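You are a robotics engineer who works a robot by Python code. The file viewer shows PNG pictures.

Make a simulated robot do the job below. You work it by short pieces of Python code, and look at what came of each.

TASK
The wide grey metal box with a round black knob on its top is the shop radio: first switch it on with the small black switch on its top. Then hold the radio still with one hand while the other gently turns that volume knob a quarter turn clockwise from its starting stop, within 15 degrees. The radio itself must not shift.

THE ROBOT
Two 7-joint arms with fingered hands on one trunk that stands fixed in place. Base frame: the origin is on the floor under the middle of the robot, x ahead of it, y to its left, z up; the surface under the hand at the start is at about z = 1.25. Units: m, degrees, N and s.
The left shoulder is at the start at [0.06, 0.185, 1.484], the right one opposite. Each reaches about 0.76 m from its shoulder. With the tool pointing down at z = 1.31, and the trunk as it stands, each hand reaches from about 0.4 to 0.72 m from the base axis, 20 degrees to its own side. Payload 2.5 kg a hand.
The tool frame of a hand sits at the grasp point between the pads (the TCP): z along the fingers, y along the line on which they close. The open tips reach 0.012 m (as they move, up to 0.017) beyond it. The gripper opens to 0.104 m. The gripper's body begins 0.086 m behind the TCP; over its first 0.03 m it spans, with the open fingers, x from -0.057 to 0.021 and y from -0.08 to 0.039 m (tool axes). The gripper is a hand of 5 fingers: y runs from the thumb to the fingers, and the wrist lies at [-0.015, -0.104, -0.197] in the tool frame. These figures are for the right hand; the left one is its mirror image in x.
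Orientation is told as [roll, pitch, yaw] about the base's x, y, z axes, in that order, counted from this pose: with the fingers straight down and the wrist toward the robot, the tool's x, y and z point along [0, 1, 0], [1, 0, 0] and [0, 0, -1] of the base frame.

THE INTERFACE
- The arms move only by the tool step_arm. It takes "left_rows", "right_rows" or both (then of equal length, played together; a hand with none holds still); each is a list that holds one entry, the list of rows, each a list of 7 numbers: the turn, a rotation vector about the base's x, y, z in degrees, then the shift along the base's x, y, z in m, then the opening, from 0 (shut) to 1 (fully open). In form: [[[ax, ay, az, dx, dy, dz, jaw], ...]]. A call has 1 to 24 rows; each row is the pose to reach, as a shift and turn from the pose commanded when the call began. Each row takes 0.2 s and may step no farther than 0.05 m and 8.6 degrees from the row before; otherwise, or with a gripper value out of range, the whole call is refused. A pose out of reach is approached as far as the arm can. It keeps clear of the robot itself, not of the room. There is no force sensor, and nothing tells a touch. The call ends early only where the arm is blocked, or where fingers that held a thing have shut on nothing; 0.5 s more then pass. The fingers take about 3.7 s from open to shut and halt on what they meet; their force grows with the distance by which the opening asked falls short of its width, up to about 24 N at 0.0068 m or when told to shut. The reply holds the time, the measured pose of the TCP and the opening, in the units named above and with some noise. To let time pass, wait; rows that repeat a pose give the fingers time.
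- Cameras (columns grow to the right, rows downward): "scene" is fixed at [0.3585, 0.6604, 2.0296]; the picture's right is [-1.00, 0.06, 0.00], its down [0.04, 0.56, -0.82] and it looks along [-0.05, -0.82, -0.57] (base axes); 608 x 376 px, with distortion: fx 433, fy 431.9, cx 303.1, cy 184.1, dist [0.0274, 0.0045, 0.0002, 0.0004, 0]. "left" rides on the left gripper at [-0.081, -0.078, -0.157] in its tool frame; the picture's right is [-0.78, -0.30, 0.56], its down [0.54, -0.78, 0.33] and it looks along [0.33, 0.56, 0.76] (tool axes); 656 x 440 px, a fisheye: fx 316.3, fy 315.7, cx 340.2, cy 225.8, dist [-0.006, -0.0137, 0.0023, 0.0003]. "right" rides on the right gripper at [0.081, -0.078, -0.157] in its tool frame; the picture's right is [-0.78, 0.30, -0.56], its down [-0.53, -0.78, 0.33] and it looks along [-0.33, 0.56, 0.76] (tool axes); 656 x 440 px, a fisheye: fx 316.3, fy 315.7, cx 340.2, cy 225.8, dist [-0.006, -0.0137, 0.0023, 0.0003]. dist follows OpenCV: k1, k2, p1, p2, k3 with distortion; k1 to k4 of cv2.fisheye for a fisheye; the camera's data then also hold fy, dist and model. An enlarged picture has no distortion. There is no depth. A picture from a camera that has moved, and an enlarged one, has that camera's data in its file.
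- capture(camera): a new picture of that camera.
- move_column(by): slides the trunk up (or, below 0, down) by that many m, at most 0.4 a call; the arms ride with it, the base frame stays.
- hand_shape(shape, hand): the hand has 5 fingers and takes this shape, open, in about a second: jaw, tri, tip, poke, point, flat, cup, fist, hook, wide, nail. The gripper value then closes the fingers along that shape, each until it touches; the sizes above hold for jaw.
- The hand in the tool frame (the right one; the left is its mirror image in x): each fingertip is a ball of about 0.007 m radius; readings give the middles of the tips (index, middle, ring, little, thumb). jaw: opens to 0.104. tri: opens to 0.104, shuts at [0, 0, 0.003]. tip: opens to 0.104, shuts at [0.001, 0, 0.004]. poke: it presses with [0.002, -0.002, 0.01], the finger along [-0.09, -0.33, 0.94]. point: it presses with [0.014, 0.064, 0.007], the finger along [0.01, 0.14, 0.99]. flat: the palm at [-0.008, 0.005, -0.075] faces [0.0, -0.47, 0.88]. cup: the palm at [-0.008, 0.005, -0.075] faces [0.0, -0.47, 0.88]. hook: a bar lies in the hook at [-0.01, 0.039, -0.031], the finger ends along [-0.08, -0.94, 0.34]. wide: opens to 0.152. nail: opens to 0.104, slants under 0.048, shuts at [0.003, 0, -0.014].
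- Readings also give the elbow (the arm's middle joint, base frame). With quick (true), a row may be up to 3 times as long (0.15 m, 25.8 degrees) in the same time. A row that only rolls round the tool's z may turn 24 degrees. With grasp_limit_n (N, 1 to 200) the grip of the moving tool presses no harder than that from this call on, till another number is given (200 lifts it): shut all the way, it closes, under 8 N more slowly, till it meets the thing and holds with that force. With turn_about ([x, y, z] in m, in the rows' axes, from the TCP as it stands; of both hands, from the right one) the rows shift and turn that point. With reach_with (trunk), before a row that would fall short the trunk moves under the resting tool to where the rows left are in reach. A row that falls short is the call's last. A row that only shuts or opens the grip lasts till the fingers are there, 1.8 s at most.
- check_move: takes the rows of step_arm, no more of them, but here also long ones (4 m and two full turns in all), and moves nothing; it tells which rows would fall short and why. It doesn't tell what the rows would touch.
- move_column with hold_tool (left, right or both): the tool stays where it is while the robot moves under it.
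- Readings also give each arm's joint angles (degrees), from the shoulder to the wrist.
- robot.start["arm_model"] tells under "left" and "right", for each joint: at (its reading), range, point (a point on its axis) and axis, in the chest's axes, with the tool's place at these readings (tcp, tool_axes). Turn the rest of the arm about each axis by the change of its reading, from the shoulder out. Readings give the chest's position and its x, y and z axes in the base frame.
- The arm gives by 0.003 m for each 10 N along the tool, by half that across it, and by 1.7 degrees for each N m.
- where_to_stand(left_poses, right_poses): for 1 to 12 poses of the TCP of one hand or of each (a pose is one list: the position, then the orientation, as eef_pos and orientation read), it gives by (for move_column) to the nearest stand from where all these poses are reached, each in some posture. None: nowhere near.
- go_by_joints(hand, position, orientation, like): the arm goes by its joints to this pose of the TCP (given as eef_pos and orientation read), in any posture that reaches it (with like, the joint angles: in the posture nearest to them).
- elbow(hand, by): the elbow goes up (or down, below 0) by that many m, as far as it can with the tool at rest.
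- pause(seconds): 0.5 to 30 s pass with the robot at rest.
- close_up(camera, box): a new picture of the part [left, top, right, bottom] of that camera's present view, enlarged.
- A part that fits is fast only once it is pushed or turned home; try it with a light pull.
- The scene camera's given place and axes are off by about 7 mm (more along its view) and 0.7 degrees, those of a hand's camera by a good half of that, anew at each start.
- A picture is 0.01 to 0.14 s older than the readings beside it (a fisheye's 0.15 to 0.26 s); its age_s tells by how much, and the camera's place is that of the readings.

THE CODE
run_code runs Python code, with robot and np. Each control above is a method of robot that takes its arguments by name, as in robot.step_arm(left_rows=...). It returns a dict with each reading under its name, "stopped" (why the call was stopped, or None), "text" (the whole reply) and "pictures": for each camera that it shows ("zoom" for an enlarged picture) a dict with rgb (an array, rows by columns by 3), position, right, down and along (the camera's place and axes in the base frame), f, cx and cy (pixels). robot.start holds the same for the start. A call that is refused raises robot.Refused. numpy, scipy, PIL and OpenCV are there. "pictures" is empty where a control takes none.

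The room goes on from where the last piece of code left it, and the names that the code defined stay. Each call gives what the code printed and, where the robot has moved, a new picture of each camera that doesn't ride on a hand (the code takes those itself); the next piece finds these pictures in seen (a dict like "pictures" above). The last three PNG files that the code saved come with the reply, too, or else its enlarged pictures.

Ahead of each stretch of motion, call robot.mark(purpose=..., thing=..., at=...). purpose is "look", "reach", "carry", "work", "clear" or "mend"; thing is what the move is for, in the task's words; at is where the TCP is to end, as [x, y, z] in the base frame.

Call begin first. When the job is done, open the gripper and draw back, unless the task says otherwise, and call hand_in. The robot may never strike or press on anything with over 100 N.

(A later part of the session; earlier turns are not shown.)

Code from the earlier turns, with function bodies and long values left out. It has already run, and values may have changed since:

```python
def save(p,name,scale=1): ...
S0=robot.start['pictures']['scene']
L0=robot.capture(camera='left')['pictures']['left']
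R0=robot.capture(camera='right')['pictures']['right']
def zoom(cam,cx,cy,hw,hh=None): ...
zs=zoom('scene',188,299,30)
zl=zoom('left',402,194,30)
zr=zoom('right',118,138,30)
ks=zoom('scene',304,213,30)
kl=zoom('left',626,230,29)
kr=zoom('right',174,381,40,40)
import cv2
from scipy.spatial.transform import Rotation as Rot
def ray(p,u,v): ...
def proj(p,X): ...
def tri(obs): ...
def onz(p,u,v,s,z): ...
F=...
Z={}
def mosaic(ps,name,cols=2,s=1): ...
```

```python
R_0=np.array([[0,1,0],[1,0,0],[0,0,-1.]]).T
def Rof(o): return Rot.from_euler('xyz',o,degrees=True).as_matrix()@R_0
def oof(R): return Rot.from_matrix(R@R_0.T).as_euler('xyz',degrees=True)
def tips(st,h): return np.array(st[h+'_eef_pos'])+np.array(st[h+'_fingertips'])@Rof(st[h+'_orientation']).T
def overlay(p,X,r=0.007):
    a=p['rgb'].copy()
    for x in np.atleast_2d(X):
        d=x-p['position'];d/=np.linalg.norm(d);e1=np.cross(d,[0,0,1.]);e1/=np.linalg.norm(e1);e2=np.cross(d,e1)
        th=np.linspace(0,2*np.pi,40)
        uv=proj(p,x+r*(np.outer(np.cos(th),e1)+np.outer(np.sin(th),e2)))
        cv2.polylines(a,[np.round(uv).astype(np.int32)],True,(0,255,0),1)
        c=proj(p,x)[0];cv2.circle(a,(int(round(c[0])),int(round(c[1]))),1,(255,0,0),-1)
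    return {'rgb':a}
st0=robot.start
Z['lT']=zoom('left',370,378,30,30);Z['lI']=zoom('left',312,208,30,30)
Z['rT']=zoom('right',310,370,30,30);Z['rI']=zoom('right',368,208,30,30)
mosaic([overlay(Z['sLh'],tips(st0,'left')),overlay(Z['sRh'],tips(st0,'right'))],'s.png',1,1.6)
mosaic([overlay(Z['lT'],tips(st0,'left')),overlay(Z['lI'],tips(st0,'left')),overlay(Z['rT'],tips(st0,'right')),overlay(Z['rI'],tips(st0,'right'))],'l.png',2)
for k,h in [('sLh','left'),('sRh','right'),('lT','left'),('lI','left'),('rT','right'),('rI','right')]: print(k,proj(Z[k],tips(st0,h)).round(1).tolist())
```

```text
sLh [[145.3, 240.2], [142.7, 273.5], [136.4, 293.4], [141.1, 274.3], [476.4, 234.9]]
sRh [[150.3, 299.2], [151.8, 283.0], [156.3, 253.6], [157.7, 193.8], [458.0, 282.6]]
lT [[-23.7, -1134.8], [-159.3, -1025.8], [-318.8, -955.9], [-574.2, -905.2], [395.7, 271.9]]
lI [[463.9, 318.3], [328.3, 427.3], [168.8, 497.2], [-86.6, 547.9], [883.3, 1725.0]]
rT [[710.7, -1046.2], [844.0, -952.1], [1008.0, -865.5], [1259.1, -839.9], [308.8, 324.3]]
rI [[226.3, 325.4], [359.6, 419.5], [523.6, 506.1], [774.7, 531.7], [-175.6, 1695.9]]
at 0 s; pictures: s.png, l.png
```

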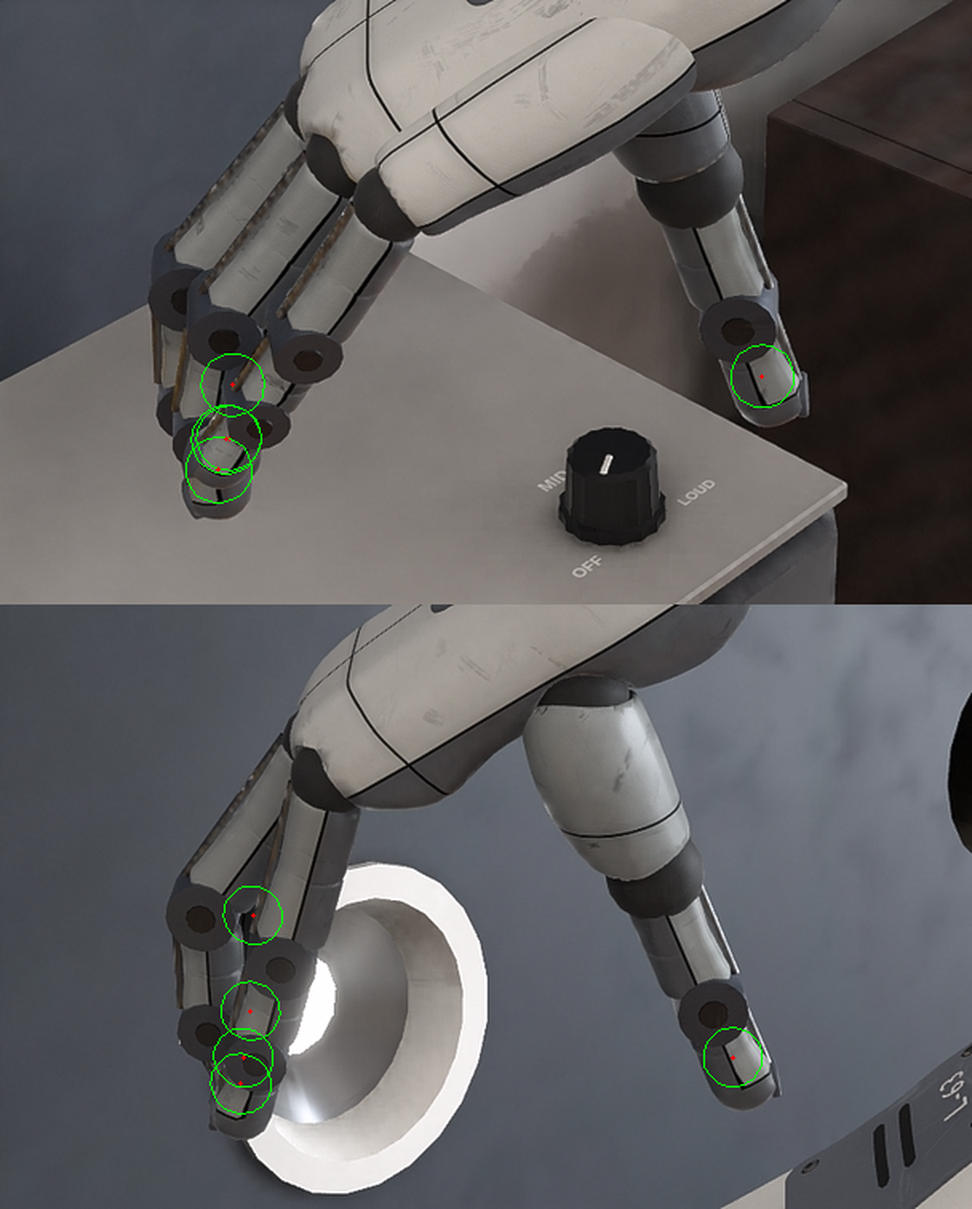

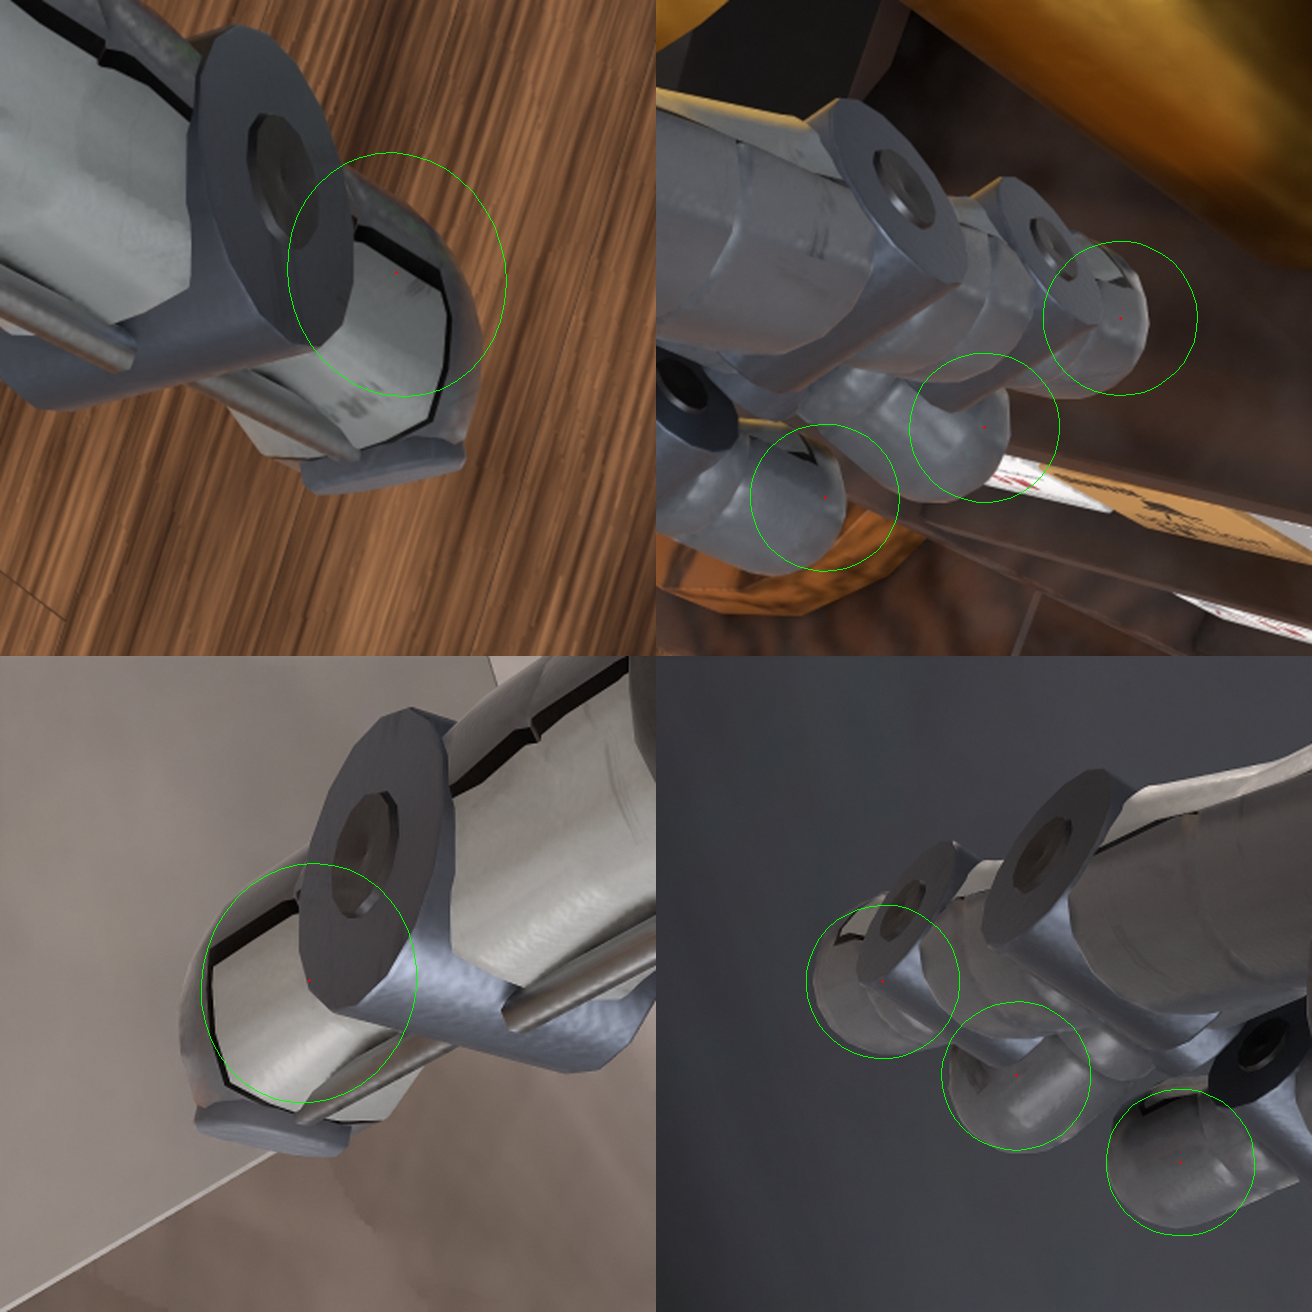

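```python
from scipy.optimize import least_squares
def ortho(p):
    M=np.array([p['right'],p['down'],p['along']],float).T;U,_,V=np.linalg.svd(M);return U@V
def corr(p,c,e=np.zeros(6)):
    M=ortho(p);q=dict(p);c=c+e
    q['position']=np.array(p['position'])+M@c[:3]
    M=M@Rot.from_rotvec(c[3:]).as_matrix();q['right'],q['down'],q['along']=M.T
    return q
# obs: name, cam, poseid, pic,u,v,scale,sigma(m)
OBS=[]
def add(n,cam,pid,p,u,v,s=1,sg=0.0004): OBS.append((n,cam,pid,p,(u+.5)/s-.5,(v+.5)/s-.5,sg))
for k in ['ptr_in','ptr_out','OFF','LOUD','swtop']:
    for cam,(p,u,v,s) in zip('slr',F[k]): add(k,cam,cam+'0',p,u,v,s)
add('cFL','s','s0',Z['sFL'],295,171,1,.0006);add('cFL','l','l0',zl,58,714,1.5,.0006);add('cFL','r','r0',zr,162,190,1.5,.0006)
add('cBL','s','s0',Z['sBL'],866-608,186,1,.0006);add('cBL','l','l0',Z['lBL'],317,344,1,.0006);add('cBL','r','r0',Z['rBL'],988-656,344,1,.0006)
add('cFR','s','s0',Z['sFR'],331,553-378,1,.0006)
nom=np.array([[0.006,0.059,0.003],[-0.011,0.059,0.004],[-0.028,0.0595,0],[-0.043,0.057,-0.019],[0,-0.0593,0.0018]])
KN={}
for h,m in (('left',-1),('right',1)):
    T=np.array(st0[h+'_eef_pos'])+(nom*[m,1,1])@Rof(st0[h+'_orientation']).T
    for i in range(5): KN[h[0]+'t%d'%i]=T[i]
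add('lt0','l','l0x',Z['lI'],417,322,1,.0006);add('lt1','l','l0x',Z['lI'],281,429,1,.0006);add('lt2','l','l0x',Z['lI'],117,502,1,.0006);add('lt4','l','l0x',Z['lT'],352,315,1,.001)
add('rt0','r','r0x',Z['rI'],232,321,1,.0006);add('rt1','r','r0x',Z['rI'],366,423,1,.0006);add('rt2','r','r0x',Z['rI'],523,499,1,.0006);add('rt4','r','r0x',Z['rT'],307,335,1,.001)
add('lt4','s','s0',Z['sLh'],770,392,1.6,.001);add('lt2','s','s0',Z['sLh'],217,486,1.6,.001);add('lt3','s','s0',Z['sLh'],227,455,1.6,.001)
add('rt4','s','s0',Z['sRh'],741,473,1.6,.001);add('rt0','s','s0',Z['sRh'],241,504,1.6,.001)
PL=['OFF','LOUD','cFL','cBL','cFR']
X0={k:tri(o)[0] for k,o in F.items()}
def ba(verbose=True):
    global C,X,E,ZT
    names=sorted({o[0] for o in OBS if o[0] not in KN}); pids=sorted({o[2] for o in OBS if o[1]!='s' and not o[2].endswith('x')})
    loc=[]
    for n,cam,pid,p,u,v,sg in OBS:
        q=dict(p);q['right'],q['down'],q['along']=np.eye(3);d=ray(q,u,v)[1]
        e1=np.cross(d,[0,1.,0]);e1/=np.linalg.norm(e1);loc.append((np.array([e1,np.cross(d,e1)]),ortho(p)))
    def un(x):
        C={c:x[6*i:6*i+6] for i,c in enumerate('slr')};o=18
        X={n:x[o+3*i:o+3*i+3] for i,n in enumerate(names)};o+=3*len(names)
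        E={n:x[o+6*i:o+6*i+6] for i,n in enumerate(pids)}
        return C,X,E,x[-1]
    def res(x):
        C,X,E,zt=un(x);r=[]
        for (n,cam,pid,p,u,v,sg),(B,M) in zip(OBS,loc):
            c=C[cam]+E.get(pid,np.zeros(6));P=KN[n] if n in KN else X[n]
            w=Rot.from_rotvec(c[3:]).as_matrix().T@(M.T@(P-p['position'])-c[:3]);r+=list(B@w/sg)
        r+=list(C['s']/np.array([.004,.004,.007,.008,.008,.008]))
        for c in 'lr': r+=list(C[c]/np.array([.0025,.0025,.004,.005,.005,.005]))
        for e in E.values(): r+=list(e/np.array([.0005]*3+[.001]*3))
        r+=[(X[n][2]-zt)/.0004 for n in PL if n in X]
        r.append((X['ptr_in'][2]-X['ptr_out'][2])/.0003)
        a=X['cFL']-X['cFR'];b=X['cBL']-X['cFL'];r.append(a@b/np.linalg.norm(a)/.0006)
        return np.array(r)
    x0=np.concatenate([np.zeros(18)]+[X0[n] for n in names]+[np.zeros(6*len(pids)),[1.424]])
    s=least_squares(res,x0,x_scale=0.001);C,X,E,ZT=un(s.x)
    sd=un(np.sqrt(np.diag(np.linalg.inv(s.jac.T@s.jac))))
    if verbose:
        print('cost',s.cost,'n',len(s.fun)-len(x0),'zt',ZT,sd[3])
        for c in C: print(c,C[c][:3],np.degrees(C[c][3:]))
        for n in X: print(n,X[n],sd[1][n])
        print([(o[0],o[2],s.fun[2*i:2*i+2].round(1).tolist()) for i,o in enumerate(OBS) if np.abs(s.fun[2*i:2*i+2]).max()>1.8])
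ba()
AM=robot.start['arm_model']
def fk(h,q,chest=np.array([0,0,1.4846]),allp=False):
    m=AM[h];R=np.eye(3);t=np.zeros(3);pts=[]
    for i in range(7):
        p=np.array(m['point'][i]);a=np.array(m['axis'][i]);a=a/np.linalg.norm(a)
        pts.append(R@p+t+chest)
        Ri=Rot.from_rotvec(a*np.radians(q[i]-m['at'][i])).as_matrix()
        t=t+R@(p-Ri@p);R=R@Ri
    P=R@np.array(m['tcp'])+t+chest;Rt=R@np.array(m['tool_axes']).T
    return (P,Rt,np.array(pts)) if allp else (P,Rt)
print(fk('left',AM['left']['at']))
```

```text
cost 10.174499062249364 n 52 zt 1.4300764071433039 0.0016441235488449618
s [0.0037 0.0014 0.0036] [ 0.4158 -0.4276  0.4758]
l [ 0.0038 -0.0002  0.0052] [-0.0001 -0.0109  0.2032]
r [ 0.0007 -0.0008 -0.0007] [-0.1435 -0.2634 -0.2674]
LOUD [ 0.2826 -0.1025  1.4301] [0.0008 0.0011 0.0017]
OFF [ 0.3224 -0.0651  1.4302] [0.0007 0.001  0.0016]
cBL [0.7309 0.0023 1.4301] [0.0019 0.0011 0.0017]
cFL [0.5484 0.1953 1.43  ] [0.0013 0.001  0.0016]
cFR [ 0.2312 -0.1043  1.43  ] [0.0011 0.0016 0.0017]
ptr_in [ 0.3132 -0.0901  1.4571] [0.0007 0.001  0.0015]
ptr_out [ 0.316  -0.0808  1.4571] [0.0007 0.001  0.0015]
swtop [0.524  0.1375 1.4564] [0.001  0.0008 0.0014]
[]
(array([0.3507, 0.1563, 1.6629]), array([[-0.001 ,  1.    , -0.0001],
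       [ 1.    ,  0.001 , -0.002 ],
       [-0.002 , -0.0001, -1.    ]]))
at 0 s; pictures: none, as the robot has not moved
```

```python
lv=X['cFL']-X['cFR'];lv[2]=0;lv/=np.linalg.norm(lv);bv=np.array([lv[1],-lv[0],0]);zv=np.array([0,0,1.])
print('l',lv,np.degrees(np.arctan2(lv[1],lv[0])))
def rf(P): d=P-X['swtop'];return np.array([d@lv,d@bv,P[2]-ZT])
cs=lambda p:corr(p,C['s']);cl=lambda p:corr(p,C['l'],E['l0']);cr=lambda p:corr(p,C['r'],E['r0'])
for n,p,u,v in [('s base FL',cs(zs),421,384),('s base FR',cs(zs),535,310),('s base BL',cs(zs),364,335),('l base FR',cl(zl),577,576),('l base BR',cl(zl),611,488),('r base BR',cr(zr),670,641),('r base FR',cr(zr),555,640)]:
    print(n,rf(onz(p,u,v,1.5,ZT)))
for n,o in [('top R end',[(cs(zs),517,194,1.5),(cl(zl),464,530,1.5),(cr(zr),460,513,1.5)]),('top L end',[(cs(zs),424,260,1.5),(cl(zl),362,516,1.5),(cr(zr),447,412,1.5)])]:
    P,e=tri(o);print(n,rf(P),e)
for u,v in [(420,486),(420,556)]: print('thick',rf(onz(cl(zl),u,v,1.5,ZT+.0245)))
# knob
top=np.array([onz(cr(kr),u,v,1.5,1.4545) for u,v in [(609,296),(651,298),(686,313),(704,350),(716,392),(704,445),(673,493),(629,529),(580,552),(527,552),(457,500),(451,446),(468,400),(520,330),(560,309)]])
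def circ(P):
    s=least_squares(lambda c:np.linalg.norm(P[:,:2]-c[:2],axis=1)-c[2],[*P[:,:2].mean(0),.015]);return s.x,np.abs(s.fun).max()
print('top',circ(top))
base=np.array([onz(cr(kr),u,v,1.5,1.434) for u,v in [(594,260),(646,262),(690,284),(718,324),(725,374),(532,283),(478,321),(440,374),(421,433),(428,488),(456,532),(505,553)]])
print('base',circ(base))
top=np.array([onz(cs(ks),u,v,1.5,1.4545) for u,v in [(367,208),(560,212),(366,232),(385,258),(440,278),(515,272),(548,252)]]);print('top s',circ(top))
d=X['ptr_out']-X['ptr_in'];print('ptr',np.degrees(np.arctan2(d[1],d[0])))
# wall lamp and gold lamp
print('wall light',tri([(cs(S0),225,313,2),(cr(R0),735,219,2)]),tri([(cs(S0),164,117,2),(cr(R0),963,25,2)]))
rs=[ray(cs(S0),u/2,v/2) for u,v in [(10,411),(100,436),(170,490),(205,560)]]+[ray(cl(L0),u/2,v/2) for u,v in [(370,220),(390,140),(450,80),(540,56),(620,72),(385,300)]]
s=least_squares(lambda c:[np.linalg.norm(np.cross(c[:3]-o,d))-c[3] for o,d in rs],[.72,.25,1.55,.13]);print('lamp',s.x,s.fun)
print('bottom', tri([(cs(S0),675,535,2),(cl(L0),1253,601,2)]))
```

```text
l [0.727  0.6866 0.    ] 43.362855012610936
s base FL [0.0087 0.0062 0.    ]
s base FR [-0.0081  0.0055  0.    ]
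s base BL [0.0091 0.0182 0.    ]
l base FR [-0.0081  0.0056  0.    ]
l base BR [-0.0084  0.0174  0.    ]
r base BR [-0.0082  0.0183  0.    ]
r base FR [-0.0087  0.0062  0.    ]
top R end [-0.007  -0.      0.0263] [0.0006 0.0002 0.0006]
top L end [0.0072 0.     0.0262] [0.0002 0.0003 0.0001]
thick [0.002  0.0051 0.0245]
thick [-0.0014 -0.0035  0.0245]
top (array([ 0.3123, -0.0932,  0.0154]), np.float64(0.0005801646774861169))
base (array([ 0.3122, -0.0932,  0.0186]), np.float64(0.00018332500500532756))
top s (array([ 0.312 , -0.0941,  0.0156]), np.float64(0.00025816135423065503))
ptr 73.2779483969727
wall light (array([ 0.6993, -0.1266,  1.5842]), array([0.0002, 0.0002])) (array([ 0.7001, -0.1262,  1.7842]), array([0., 0.]))
lamp [0.7689 0.2416 1.5519 0.1508] [ 0.0002  0.0003  0.     -0.0005 -0.0018  0.0011  0.0004 -0.0017  0.0009
  0.001 ]
bottom (array([ 0.2341, -0.1008,  1.2627]), array([0.001, 0.001]))
at 0 s; pictures: none, as the robot has not moved
```

```python
print('cabinet',tri([(cs(S0),660,312,2),(cr(R0),515,825,2)]))
KC=np.array([0.3122,-0.0933,1.456])
CMD={h:[np.array(st0[h+'_eef_pos']),Rof(st0[h+'_orientation'])] for h in ('left','right')}
def row(h,P,R,j,base=None):
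    P0,R0_=base or CMD[h]
    return [*np.degrees(Rot.from_matrix(R@R0_.T).as_rotvec()),*(np.array(P)-P0),j]
def Rpy(pitch,yaw): return Rof([0,pitch,yaw])
for y0 in (45,60,75,90,105):
    rows=[row('right',KC+[0,0,.06],Rpy(0,y0),.6),row('right',KC,Rpy(0,y0),.6)]+[row('right',KC,Rpy(0,y0-a),.6) for a in (30,60,90,100)]+[row('right',KC+[0,0,.1],Rpy(0,y0-92),.6)]
    r=robot.check_move(right_rows=[rows]);print(y0,r['text'])
for p,y in ((-30,-46.6),(-45,-46.6),(-35,-30),(-45,-30)):
    S=X['swtop']
    rows=[row('left',S-bv*.03+[0,0,.02],Rpy(p,y),1),row('left',S+bv*.02,Rpy(p,y),1),row('left',[.48,.05,1.52],Rpy(-18,-25),1),row('left',[.48,.02,1.42],Rpy(-18,-25),1)]
    r=robot.check_move(left_rows=[rows]);print(p,y,r['text'])
print(r.keys())
```

```text
cabinet (array([ 0.2894, -0.1524,  1.5512]), array([0.0367, 0.0367]))
45 every row is in reach
right fingertips at the last pose, as now bent (base frame): [[0.355, -0.131, 1.553], [0.343, -0.143, 1.552], [0.331, -0.155, 1.556], [0.319, -0.163, 1.575], [0.271, -0.049, 1.554]]
60 every row is in reach
right fingertips at the last pose, as now bent (base frame): [[0.364, -0.118, 1.553], [0.355, -0.133, 1.552], [0.346, -0.147, 1.556], [0.337, -0.159, 1.575], [0.261, -0.061, 1.554]]
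75 every row is in reach
right fingertips at the last pose, as now bent (base frame): [[0.369, -0.104, 1.553], [0.364, -0.12, 1.552], [0.36, -0.136, 1.556], [0.353, -0.15, 1.575], [0.255, -0.075, 1.554]]
90 right hand would fall short: row 1, 2, 3 (row 1: joint 6, 7 at its end (1 is at the shoulder); short by 0.032 m and 16.0 degrees; another posture of the arm reaches the last pose; with reach_with the robot looks for a place from which the rows are in reach)
right fingertips at the last pose, as now bent (base frame): [[0.369, -0.088, 1.553], [0.37, -0.105, 1.552], [0.369, -0.122, 1.556], [0.367, -0.137, 1.575], [0.252, -0.09, 1.554]]
105 right hand would fall short: row 1, 2, 3 (row 1: joint 6, 7 at its end (1 is at the shoulder); short by 0.065 m and 37.0 degrees; another posture of the arm reaches the last pose; with reach_with the robot looks for a place from which the rows are in reach)
right fingertips at the last pose, as now bent (base frame): [[0.366, -0.073, 1.553], [0.371, -0.09, 1.552], [0.375, -0.106, 1.556], [0.376, -0.121, 1.575], [0.254, -0.106, 1.554]]
-30 -46.6 every row is in reach
left fingertips at the last pose, as now bent (base frame): [[0.528, -0.009, 1.435], [0.537, 0.006, 1.434], [0.544, 0.021, 1.438], [0.542, 0.038, 1.455], [0.43, 0.043, 1.4]]
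-45 -46.6 every row is in reach
left fingertips at the last pose, as now bent (base frame): [[0.528, -0.009, 1.435], [0.537, 0.006, 1.434], [0.544, 0.021, 1.438], [0.542, 0.038, 1.455], [0.43, 0.043, 1.4]]
-35 -30 every row is in reach
left fingertips at the last pose, as now bent (base frame): [[0.528, -0.009, 1.435], [0.537, 0.006, 1.434], [0.544, 0.021, 1.438], [0.542, 0.038, 1.455], [0.43, 0.043, 1.4]]
-45 -30 every row is in reach
left fingertips at the last pose, as now bent (base frame): [[0.528, -0.009, 1.435], [0.537, 0.006, 1.434], [0.544, 0.021, 1.438], [0.542, 0.038, 1.455], [0.43, 0.043, 1.4]]
dict_keys(['stopped', 'text', 'every row is in reach', 'left fingertips at the last pose, as now bent (base frame)', 'pictures'])
at 0 s; pictures: scene
```

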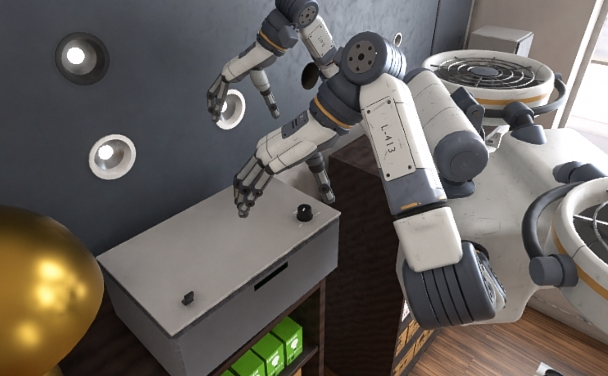

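```python
SW=X['swtop'].copy();SW[2]=ZT
robot.mark(purpose='reach',thing='small black switch',at=(SW-bv*.028+zv*.03).tolist())
st=robot.hand_shape(shape='poke',hand='left');print(st['text'])
Rs=Rpy(-38,-40)
T=np.array(st['left_fingertips']);print((T-T[0])@Rs.T@np.array([lv,bv,zv]).T)
o,d=ray(cs(S0),330,156);W=np.array([.70,-.126,0]);print('cab',o+d*((W-o)@bv-0.03)/(d@bv))
```

```text
t: 1.6
left_eef_pos: [0.3505, 0.1565, 1.6623]
left_orientation: [0.0, -0.1, 0.1]
left_gripper_width: 0.0
left_shape: poke
left_fingertips: [[-0.0013, 0.0064, 0.0054], [0.0091, -0.0032, -0.0427], [0.0238, -0.0073, -0.0499], [0.0382, -0.0091, -0.0568], [-0.011, -0.0005, -0.038]]
left_joint angles: [145.0, 38.7, -76.8, 84.4, 102.8, -115.2, 50.4]
left_elbow: [0.1835, 0.3394, 1.6689]
right_eef_pos: [0.4239, -0.1307, 1.6625]
right_orientation: [0.0, -0.1, 0.0]
right_gripper_width: 0.1036
right_shape: jaw
right_fingertips: [[0.0061, 0.0576, 0.0028], [-0.0109, 0.0589, 0.004], [-0.0284, 0.0585, -0.0003], [-0.0425, 0.0573, -0.0192], [0.0004, -0.0589, 0.0018]]
right_joint angles: [140.1, 28.7, -80.4, 69.8, -84.4, 108.7, -137.0]
right_elbow: [0.2181, -0.3004, 1.6749]
trunk travel left (down, up): [-0.879, 0.061]
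chest position: [-0.0003, 0.0003, 1.4846]
chest axes: [[1.0, 0.0, 0.0001], [0.0, 1.0, 0.0], [-0.0001, 0.0, 1.0]]
[[ 0.      0.      0.    ]
 [ 0.006  -0.0381  0.032 ]
 [ 0.0197 -0.0474  0.0351]
 [ 0.0334 -0.0547  0.0395]
 [-0.0134 -0.0308  0.03  ]]
cab [ 0.2006 -0.5564  1.3112]
at 2 s; pictures: scene
```

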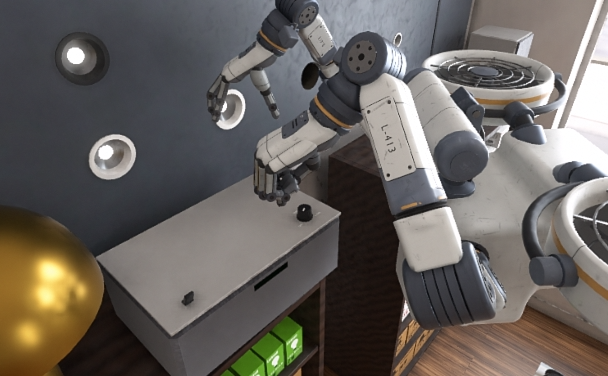

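```python
from scipy.spatial.transform import Slerp
def ease(n): t=np.arange(1,n+1)/n;return 0.35*t+0.65*(3*t*t-2*t**3)
def bez(ps,t):
    ps=[np.array(p,float) for p in ps]
    while len(ps)>1: ps=[(1-t)*a+t*b for a,b in zip(ps,ps[1:])]
    return ps[0]
JAW={'left':1.,'right':1.}
def path(h,P,R,n,j=None,via=()):
    P0,Ra=CMD[h];j0=JAW[h];j=j0 if j is None else j
    sl=Slerp([0,1],Rot.from_matrix([Ra,R]))
    return [(bez([P0,*via,P],t),sl(min(t,1)).as_matrix(),j0+(j-j0)*(i+1)/n) for i,t in enumerate(ease(n))]
def go(check=False,**kw):
    ps={h:kw.pop(h) for h in ('left','right') if h in kw}
    a={h+'_rows':[[[float(x) for x in row(h,*w)] for w in p]] for h,p in ps.items()}
    if check: r=robot.check_move(**a);print(r['text']);return r
    r=robot.step_arm(**a,**kw)
    for h,p in ps.items(): CMD[h]=[np.array(p[-1][0]),p[-1][1]];JAW[h]=p[-1][2]
    print('stopped',r['stopped']);print(r['text'])
    for h in ps: print(h,'cmd',CMD[h][0],oof(CMD[h][1]))
    return r
tipL=np.array([-0.0025,0.001,0.0037])
Ppre=SW-bv*.032+zv*.024-Rs@tipL
pl=path('left',Ppre,Rs,11,via=[Ppre-bv*.05+zv*.06])
r=go(check=True,left=pl)
if 'every row is in reach' in r['text']:
    st=go(left=pl)
    L1=robot.capture(camera='left')['pictures']['left'];save(L1,'l.png',2)
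    u,v=proj(corr(L1,C['l']),SW+zv*.02-bv*.008)[0];zl1=zoom('left',u,v,55,55);save(zl1,'r.png',1.5)
    zs1=zoom('scene',195,299,40);save(zs1,'s.png',1.5)
    print(rf(tips(st,'left')[0]))
```

```text
every row is in reach
left fingertips at the last pose, as now bent (base frame): [[0.507, 0.157, 1.456], [0.485, 0.19, 1.488], [0.49, 0.207, 1.491], [0.494, 0.22, 1.495], [0.477, 0.172, 1.486]]
stopped None
t: 4.3
left_eef_pos: [0.5005, 0.1648, 1.4555]
left_orientation: [0.0, -38.0, -40.2]
left_gripper_width: 0.0
left_shape: poke
left_fingertips: [[-0.0015, 0.0013, 0.0027], [0.0092, -0.004, -0.0462], [0.0252, -0.0067, -0.0551], [0.0369, -0.0092, -0.0619], [-0.0054, -0.0028, -0.042]]
left_joint angles: [95.9, 76.9, -83.0, 113.0, 103.7, -26.4, -7.5]
left_elbow: [0.14, 0.4426, 1.4952]
right_eef_pos: [0.4241, -0.1309, 1.6625]
right_orientation: [0.0, -0.1, 0.0]
right_gripper_width: 0.1036
right_shape: jaw
right_fingertips: [[0.0061, 0.0576, 0.0028], [-0.0109, 0.0589, 0.004], [-0.0284, 0.0585, -0.0003], [-0.0425, 0.0573, -0.0192], [0.0004, -0.0589, 0.0018]]
right_joint angles: [140.1, 28.8, -80.4, 69.9, -84.4, 108.7, -137.0]
right_elbow: [0.2181, -0.3004, 1.6749]
left joints allow a turn about the tool's z of: [0.0, 0.0]
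trunk travel left (down, up): [-0.879, 0.061]
chest position: [-0.0002, 0.0002, 1.485]
chest axes: [[1.0, 0.0, 0.0], [0.0, 1.0, 0.0001], [0.0, -0.0001, 1.0]]
left cmd [0.5013 0.1646 1.4564] [  0. -38. -40.]
[ 0.0005 -0.0331  0.0241]
at 4 s; pictures: scene, l.png, r.png, s.png
```

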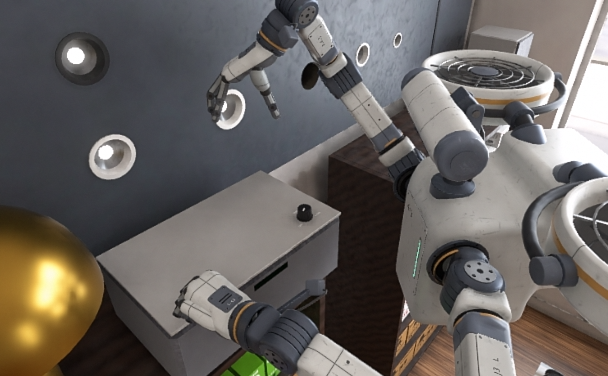

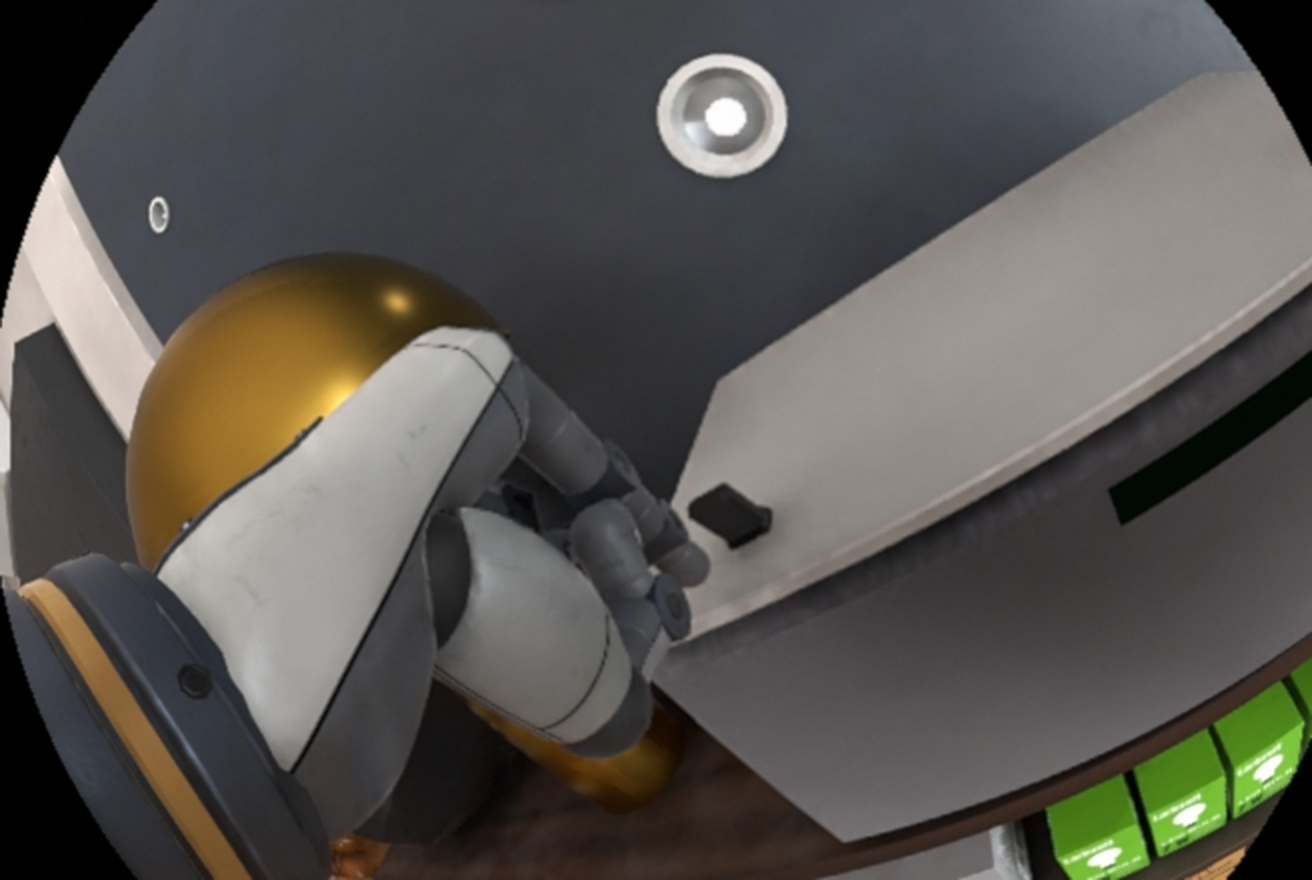

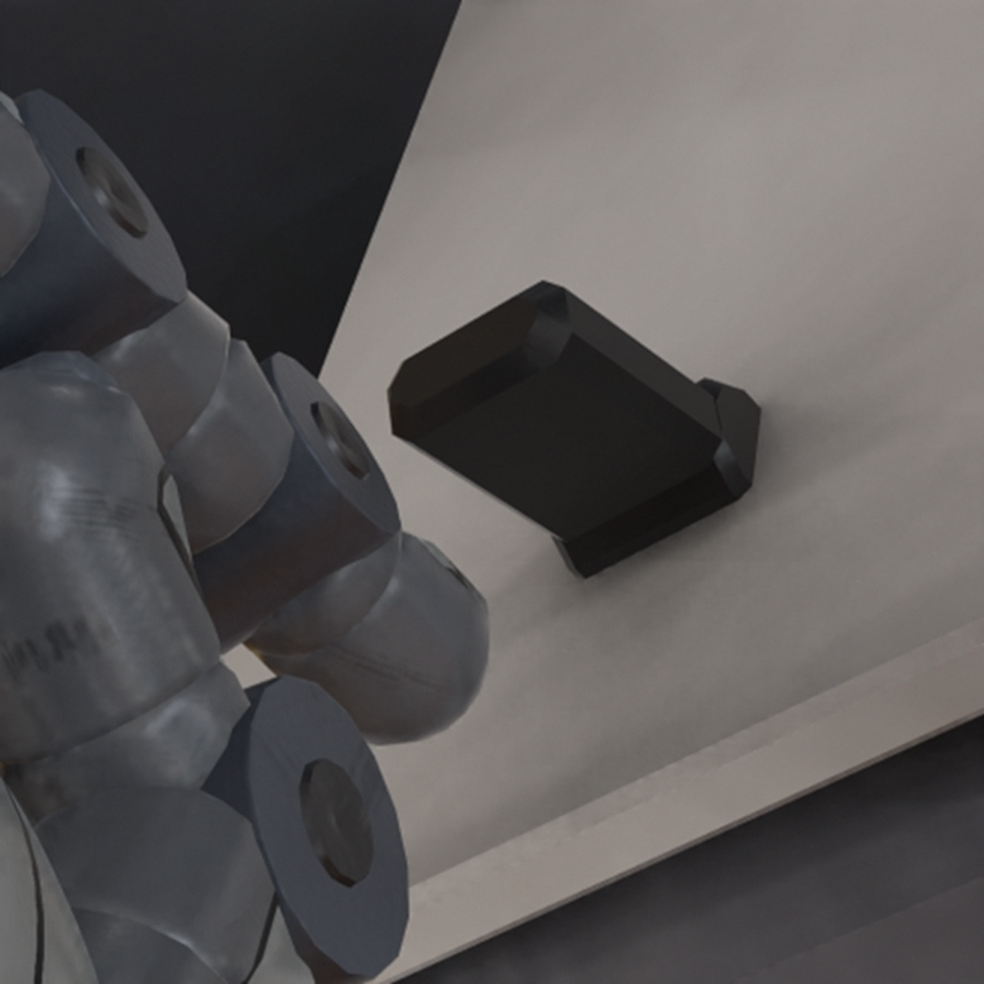

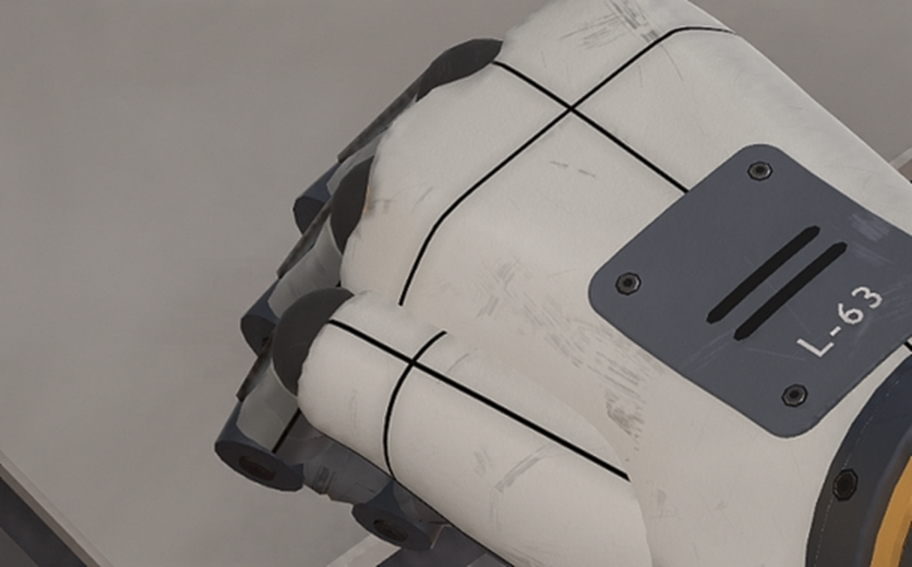

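```python
print('pred',proj(corr(zl1,C['l']),[X['swtop'],tips(st,'left')[0]])*1.5)
add('swtop','l','l1',zl1,472,346,1.5,.0006)
KN['lp']=tips(st,'left')[0];add('lp','l','l1x',zl1,385,640,1.5,.0007)
for n,obs in {'bFR':[('s','s0',zs,535,310),('l','l0',zl,577,576),('r','r0',zr,555,640),('l','l1',zl1,744,495)],'bFL':[('s','s0',zs,421,384),('l','l1',zl1,582,577)]}.items():
    for cam,pid,p,u,v in obs: add(n,cam,pid,p,u,v,1.5,.0007)
    X0[n]=SW.copy();PL.append(n)
ba()
zr1=zoom('right',112,138,34,34)
save(overlay(corr(zr1,C['r']),tips(st,'left')[0]),'r.png',1.5)
Z['sBR']=zoom('scene',262,173,24);Z['sFR1']=zoom('scene',338,214,24);Z['sD0']=zoom('scene',272,276,30)
mosaic([Z['sBR'],Z['sFR1'],Z['sD0']],'s.png')
print(rf(tips(st,'left')[0]))
```

```text
pred [[456.0853 363.0621]
 [391.121  647.6534]]
cost 12.598769074444677 n 64 zt 1.430771162155686 0.0009377910891394799
s [0.0032 0.0022 0.0055] [ 0.4934 -0.3959  0.4793]
l [ 0.0036 -0.      0.0053] [0.0192 0.0456 0.1664]
r [ 0.0007 -0.0008 -0.0006] [-0.1604 -0.2607 -0.3044]
LOUD [ 0.2825 -0.1027  1.4308] [0.0008 0.0009 0.001 ]
OFF [ 0.3223 -0.0653  1.4309] [0.0007 0.0008 0.001 ]
bFL [0.534  0.1384 1.4308] [0.0012 0.0009 0.001 ]
bFR [0.5215 0.1271 1.4307] [0.001  0.0007 0.0009]
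cBL [0.7298 0.002  1.4308] [0.0015 0.001  0.001 ]
cFL [0.5477 0.1945 1.4307] [0.0011 0.0008 0.001 ]
cFR [ 0.2313 -0.1045  1.4307] [0.001  0.0014 0.001 ]
ptr_in [ 0.3131 -0.0903  1.4577] [0.0007 0.0009 0.001 ]
ptr_out [ 0.3159 -0.081   1.4578] [0.0007 0.0008 0.001 ]
swtop [0.5234 0.1368 1.4568] [0.0009 0.0006 0.0008]
[]
[ 0.0014 -0.0332  0.0234]
at 4 s; pictures: r.png, s.png
```

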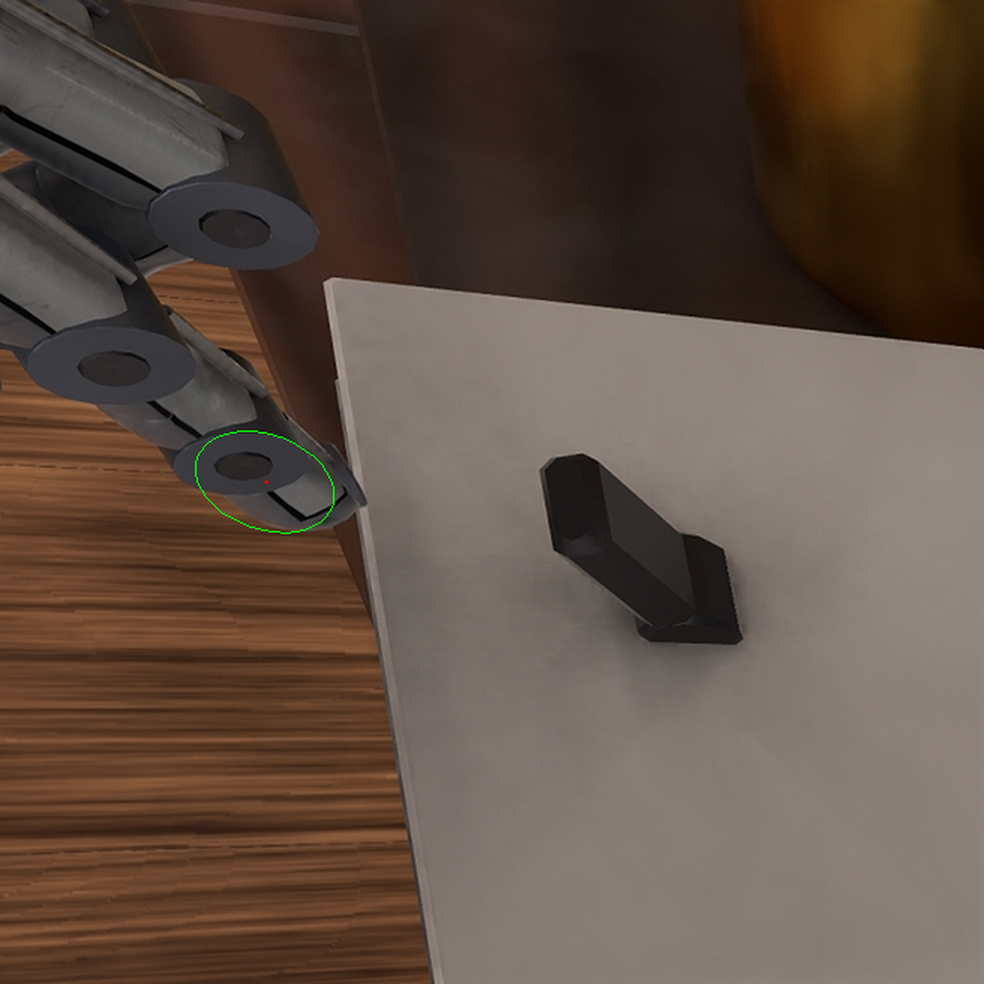

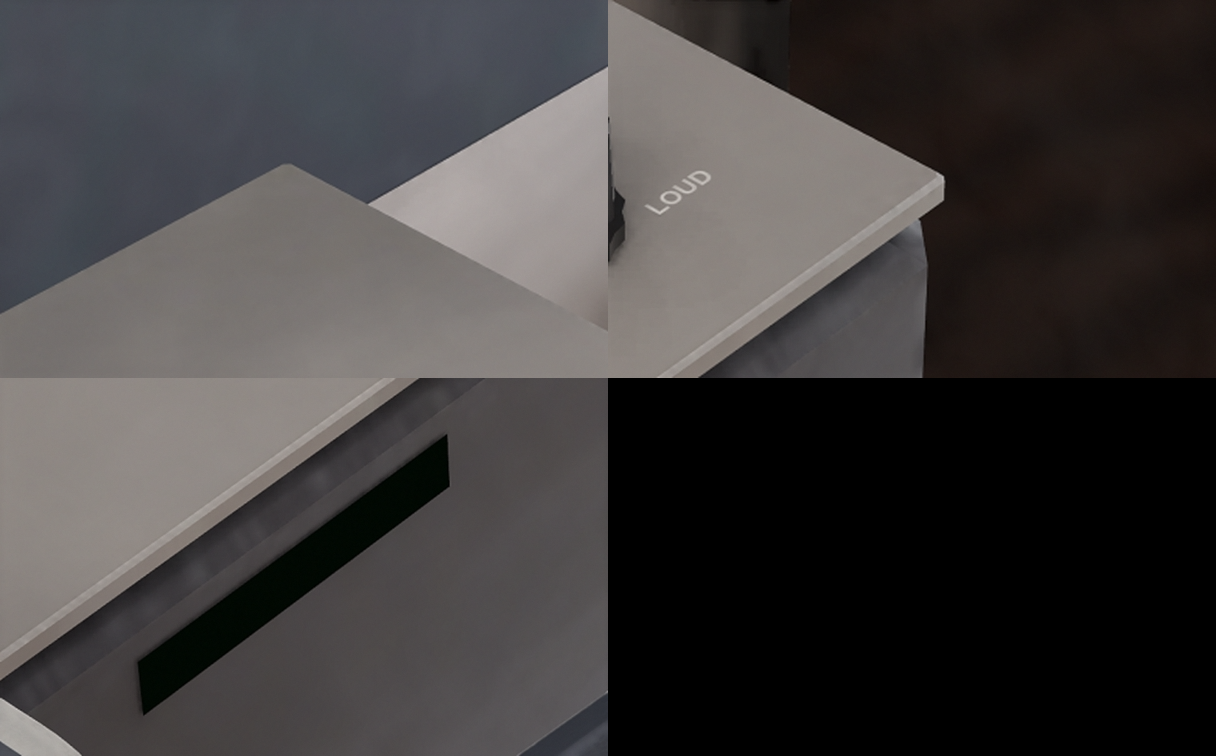

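```python
Pend=CMD['left'][0]+bv*(0.0332+0.0055)-lv*0.0012-zv*0.003
robot.mark(purpose='work',thing='small black switch',at=Pend.tolist())
st=go(left=path('left',Pend,Rs,8,via=[Pend-bv*.018]))
print(rf(tips(st,'left')[0]))
zr2=zoom('right',112,138,34,34);save(zr2,'r.png',1.5)
L2=robot.capture(camera='left')['pictures']['left'];save(L2,'l.png',2)
```

```text
stopped None
t: 6.3
left_eef_pos: [0.5271, 0.1358, 1.4529]
left_orientation: [-0.1, -38.0, -40.1]
left_gripper_width: 0.0
left_shape: poke
left_fingertips: [[-0.0028, -0.0001, 0.0035], [0.0092, -0.004, -0.0462], [0.0252, -0.0067, -0.0551], [0.0369, -0.0092, -0.0619], [-0.0054, -0.0028, -0.042]]
left_joint angles: [96.1, 69.0, -84.4, 109.1, 94.6, -25.0, 1.3]
left_elbow: [0.174, 0.4312, 1.4968]
right_eef_pos: [0.4241, -0.1308, 1.6625]
right_orientation: [0.0, -0.1, 0.0]
right_gripper_width: 0.1036
right_shape: jaw
right_fingertips: [[0.0061, 0.0576, 0.0028], [-0.0109, 0.0589, 0.004], [-0.0284, 0.0585, -0.0003], [-0.0425, 0.0573, -0.0192], [0.0004, -0.0589, 0.0018]]
right_joint angles: [140.1, 28.8, -80.4, 69.9, -84.4, 108.7, -137.0]
right_elbow: [0.2181, -0.3004, 1.6749]
left joints allow a turn about the tool's z of: [0.0, 0.0]
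trunk travel left (down, up): [-0.879, 0.061]
chest position: [-0.0002, 0.0002, 1.485]
chest axes: [[1.0, 0.0, 0.0], [0.0, 1.0, 0.0], [0.0, 0.0, 1.0]]
left cmd [0.527  0.1357 1.4534] [  0. -38. -40.]
[-0.0006  0.0057  0.0193]
at 6 s; pictures: scene, r.png, l.png
```

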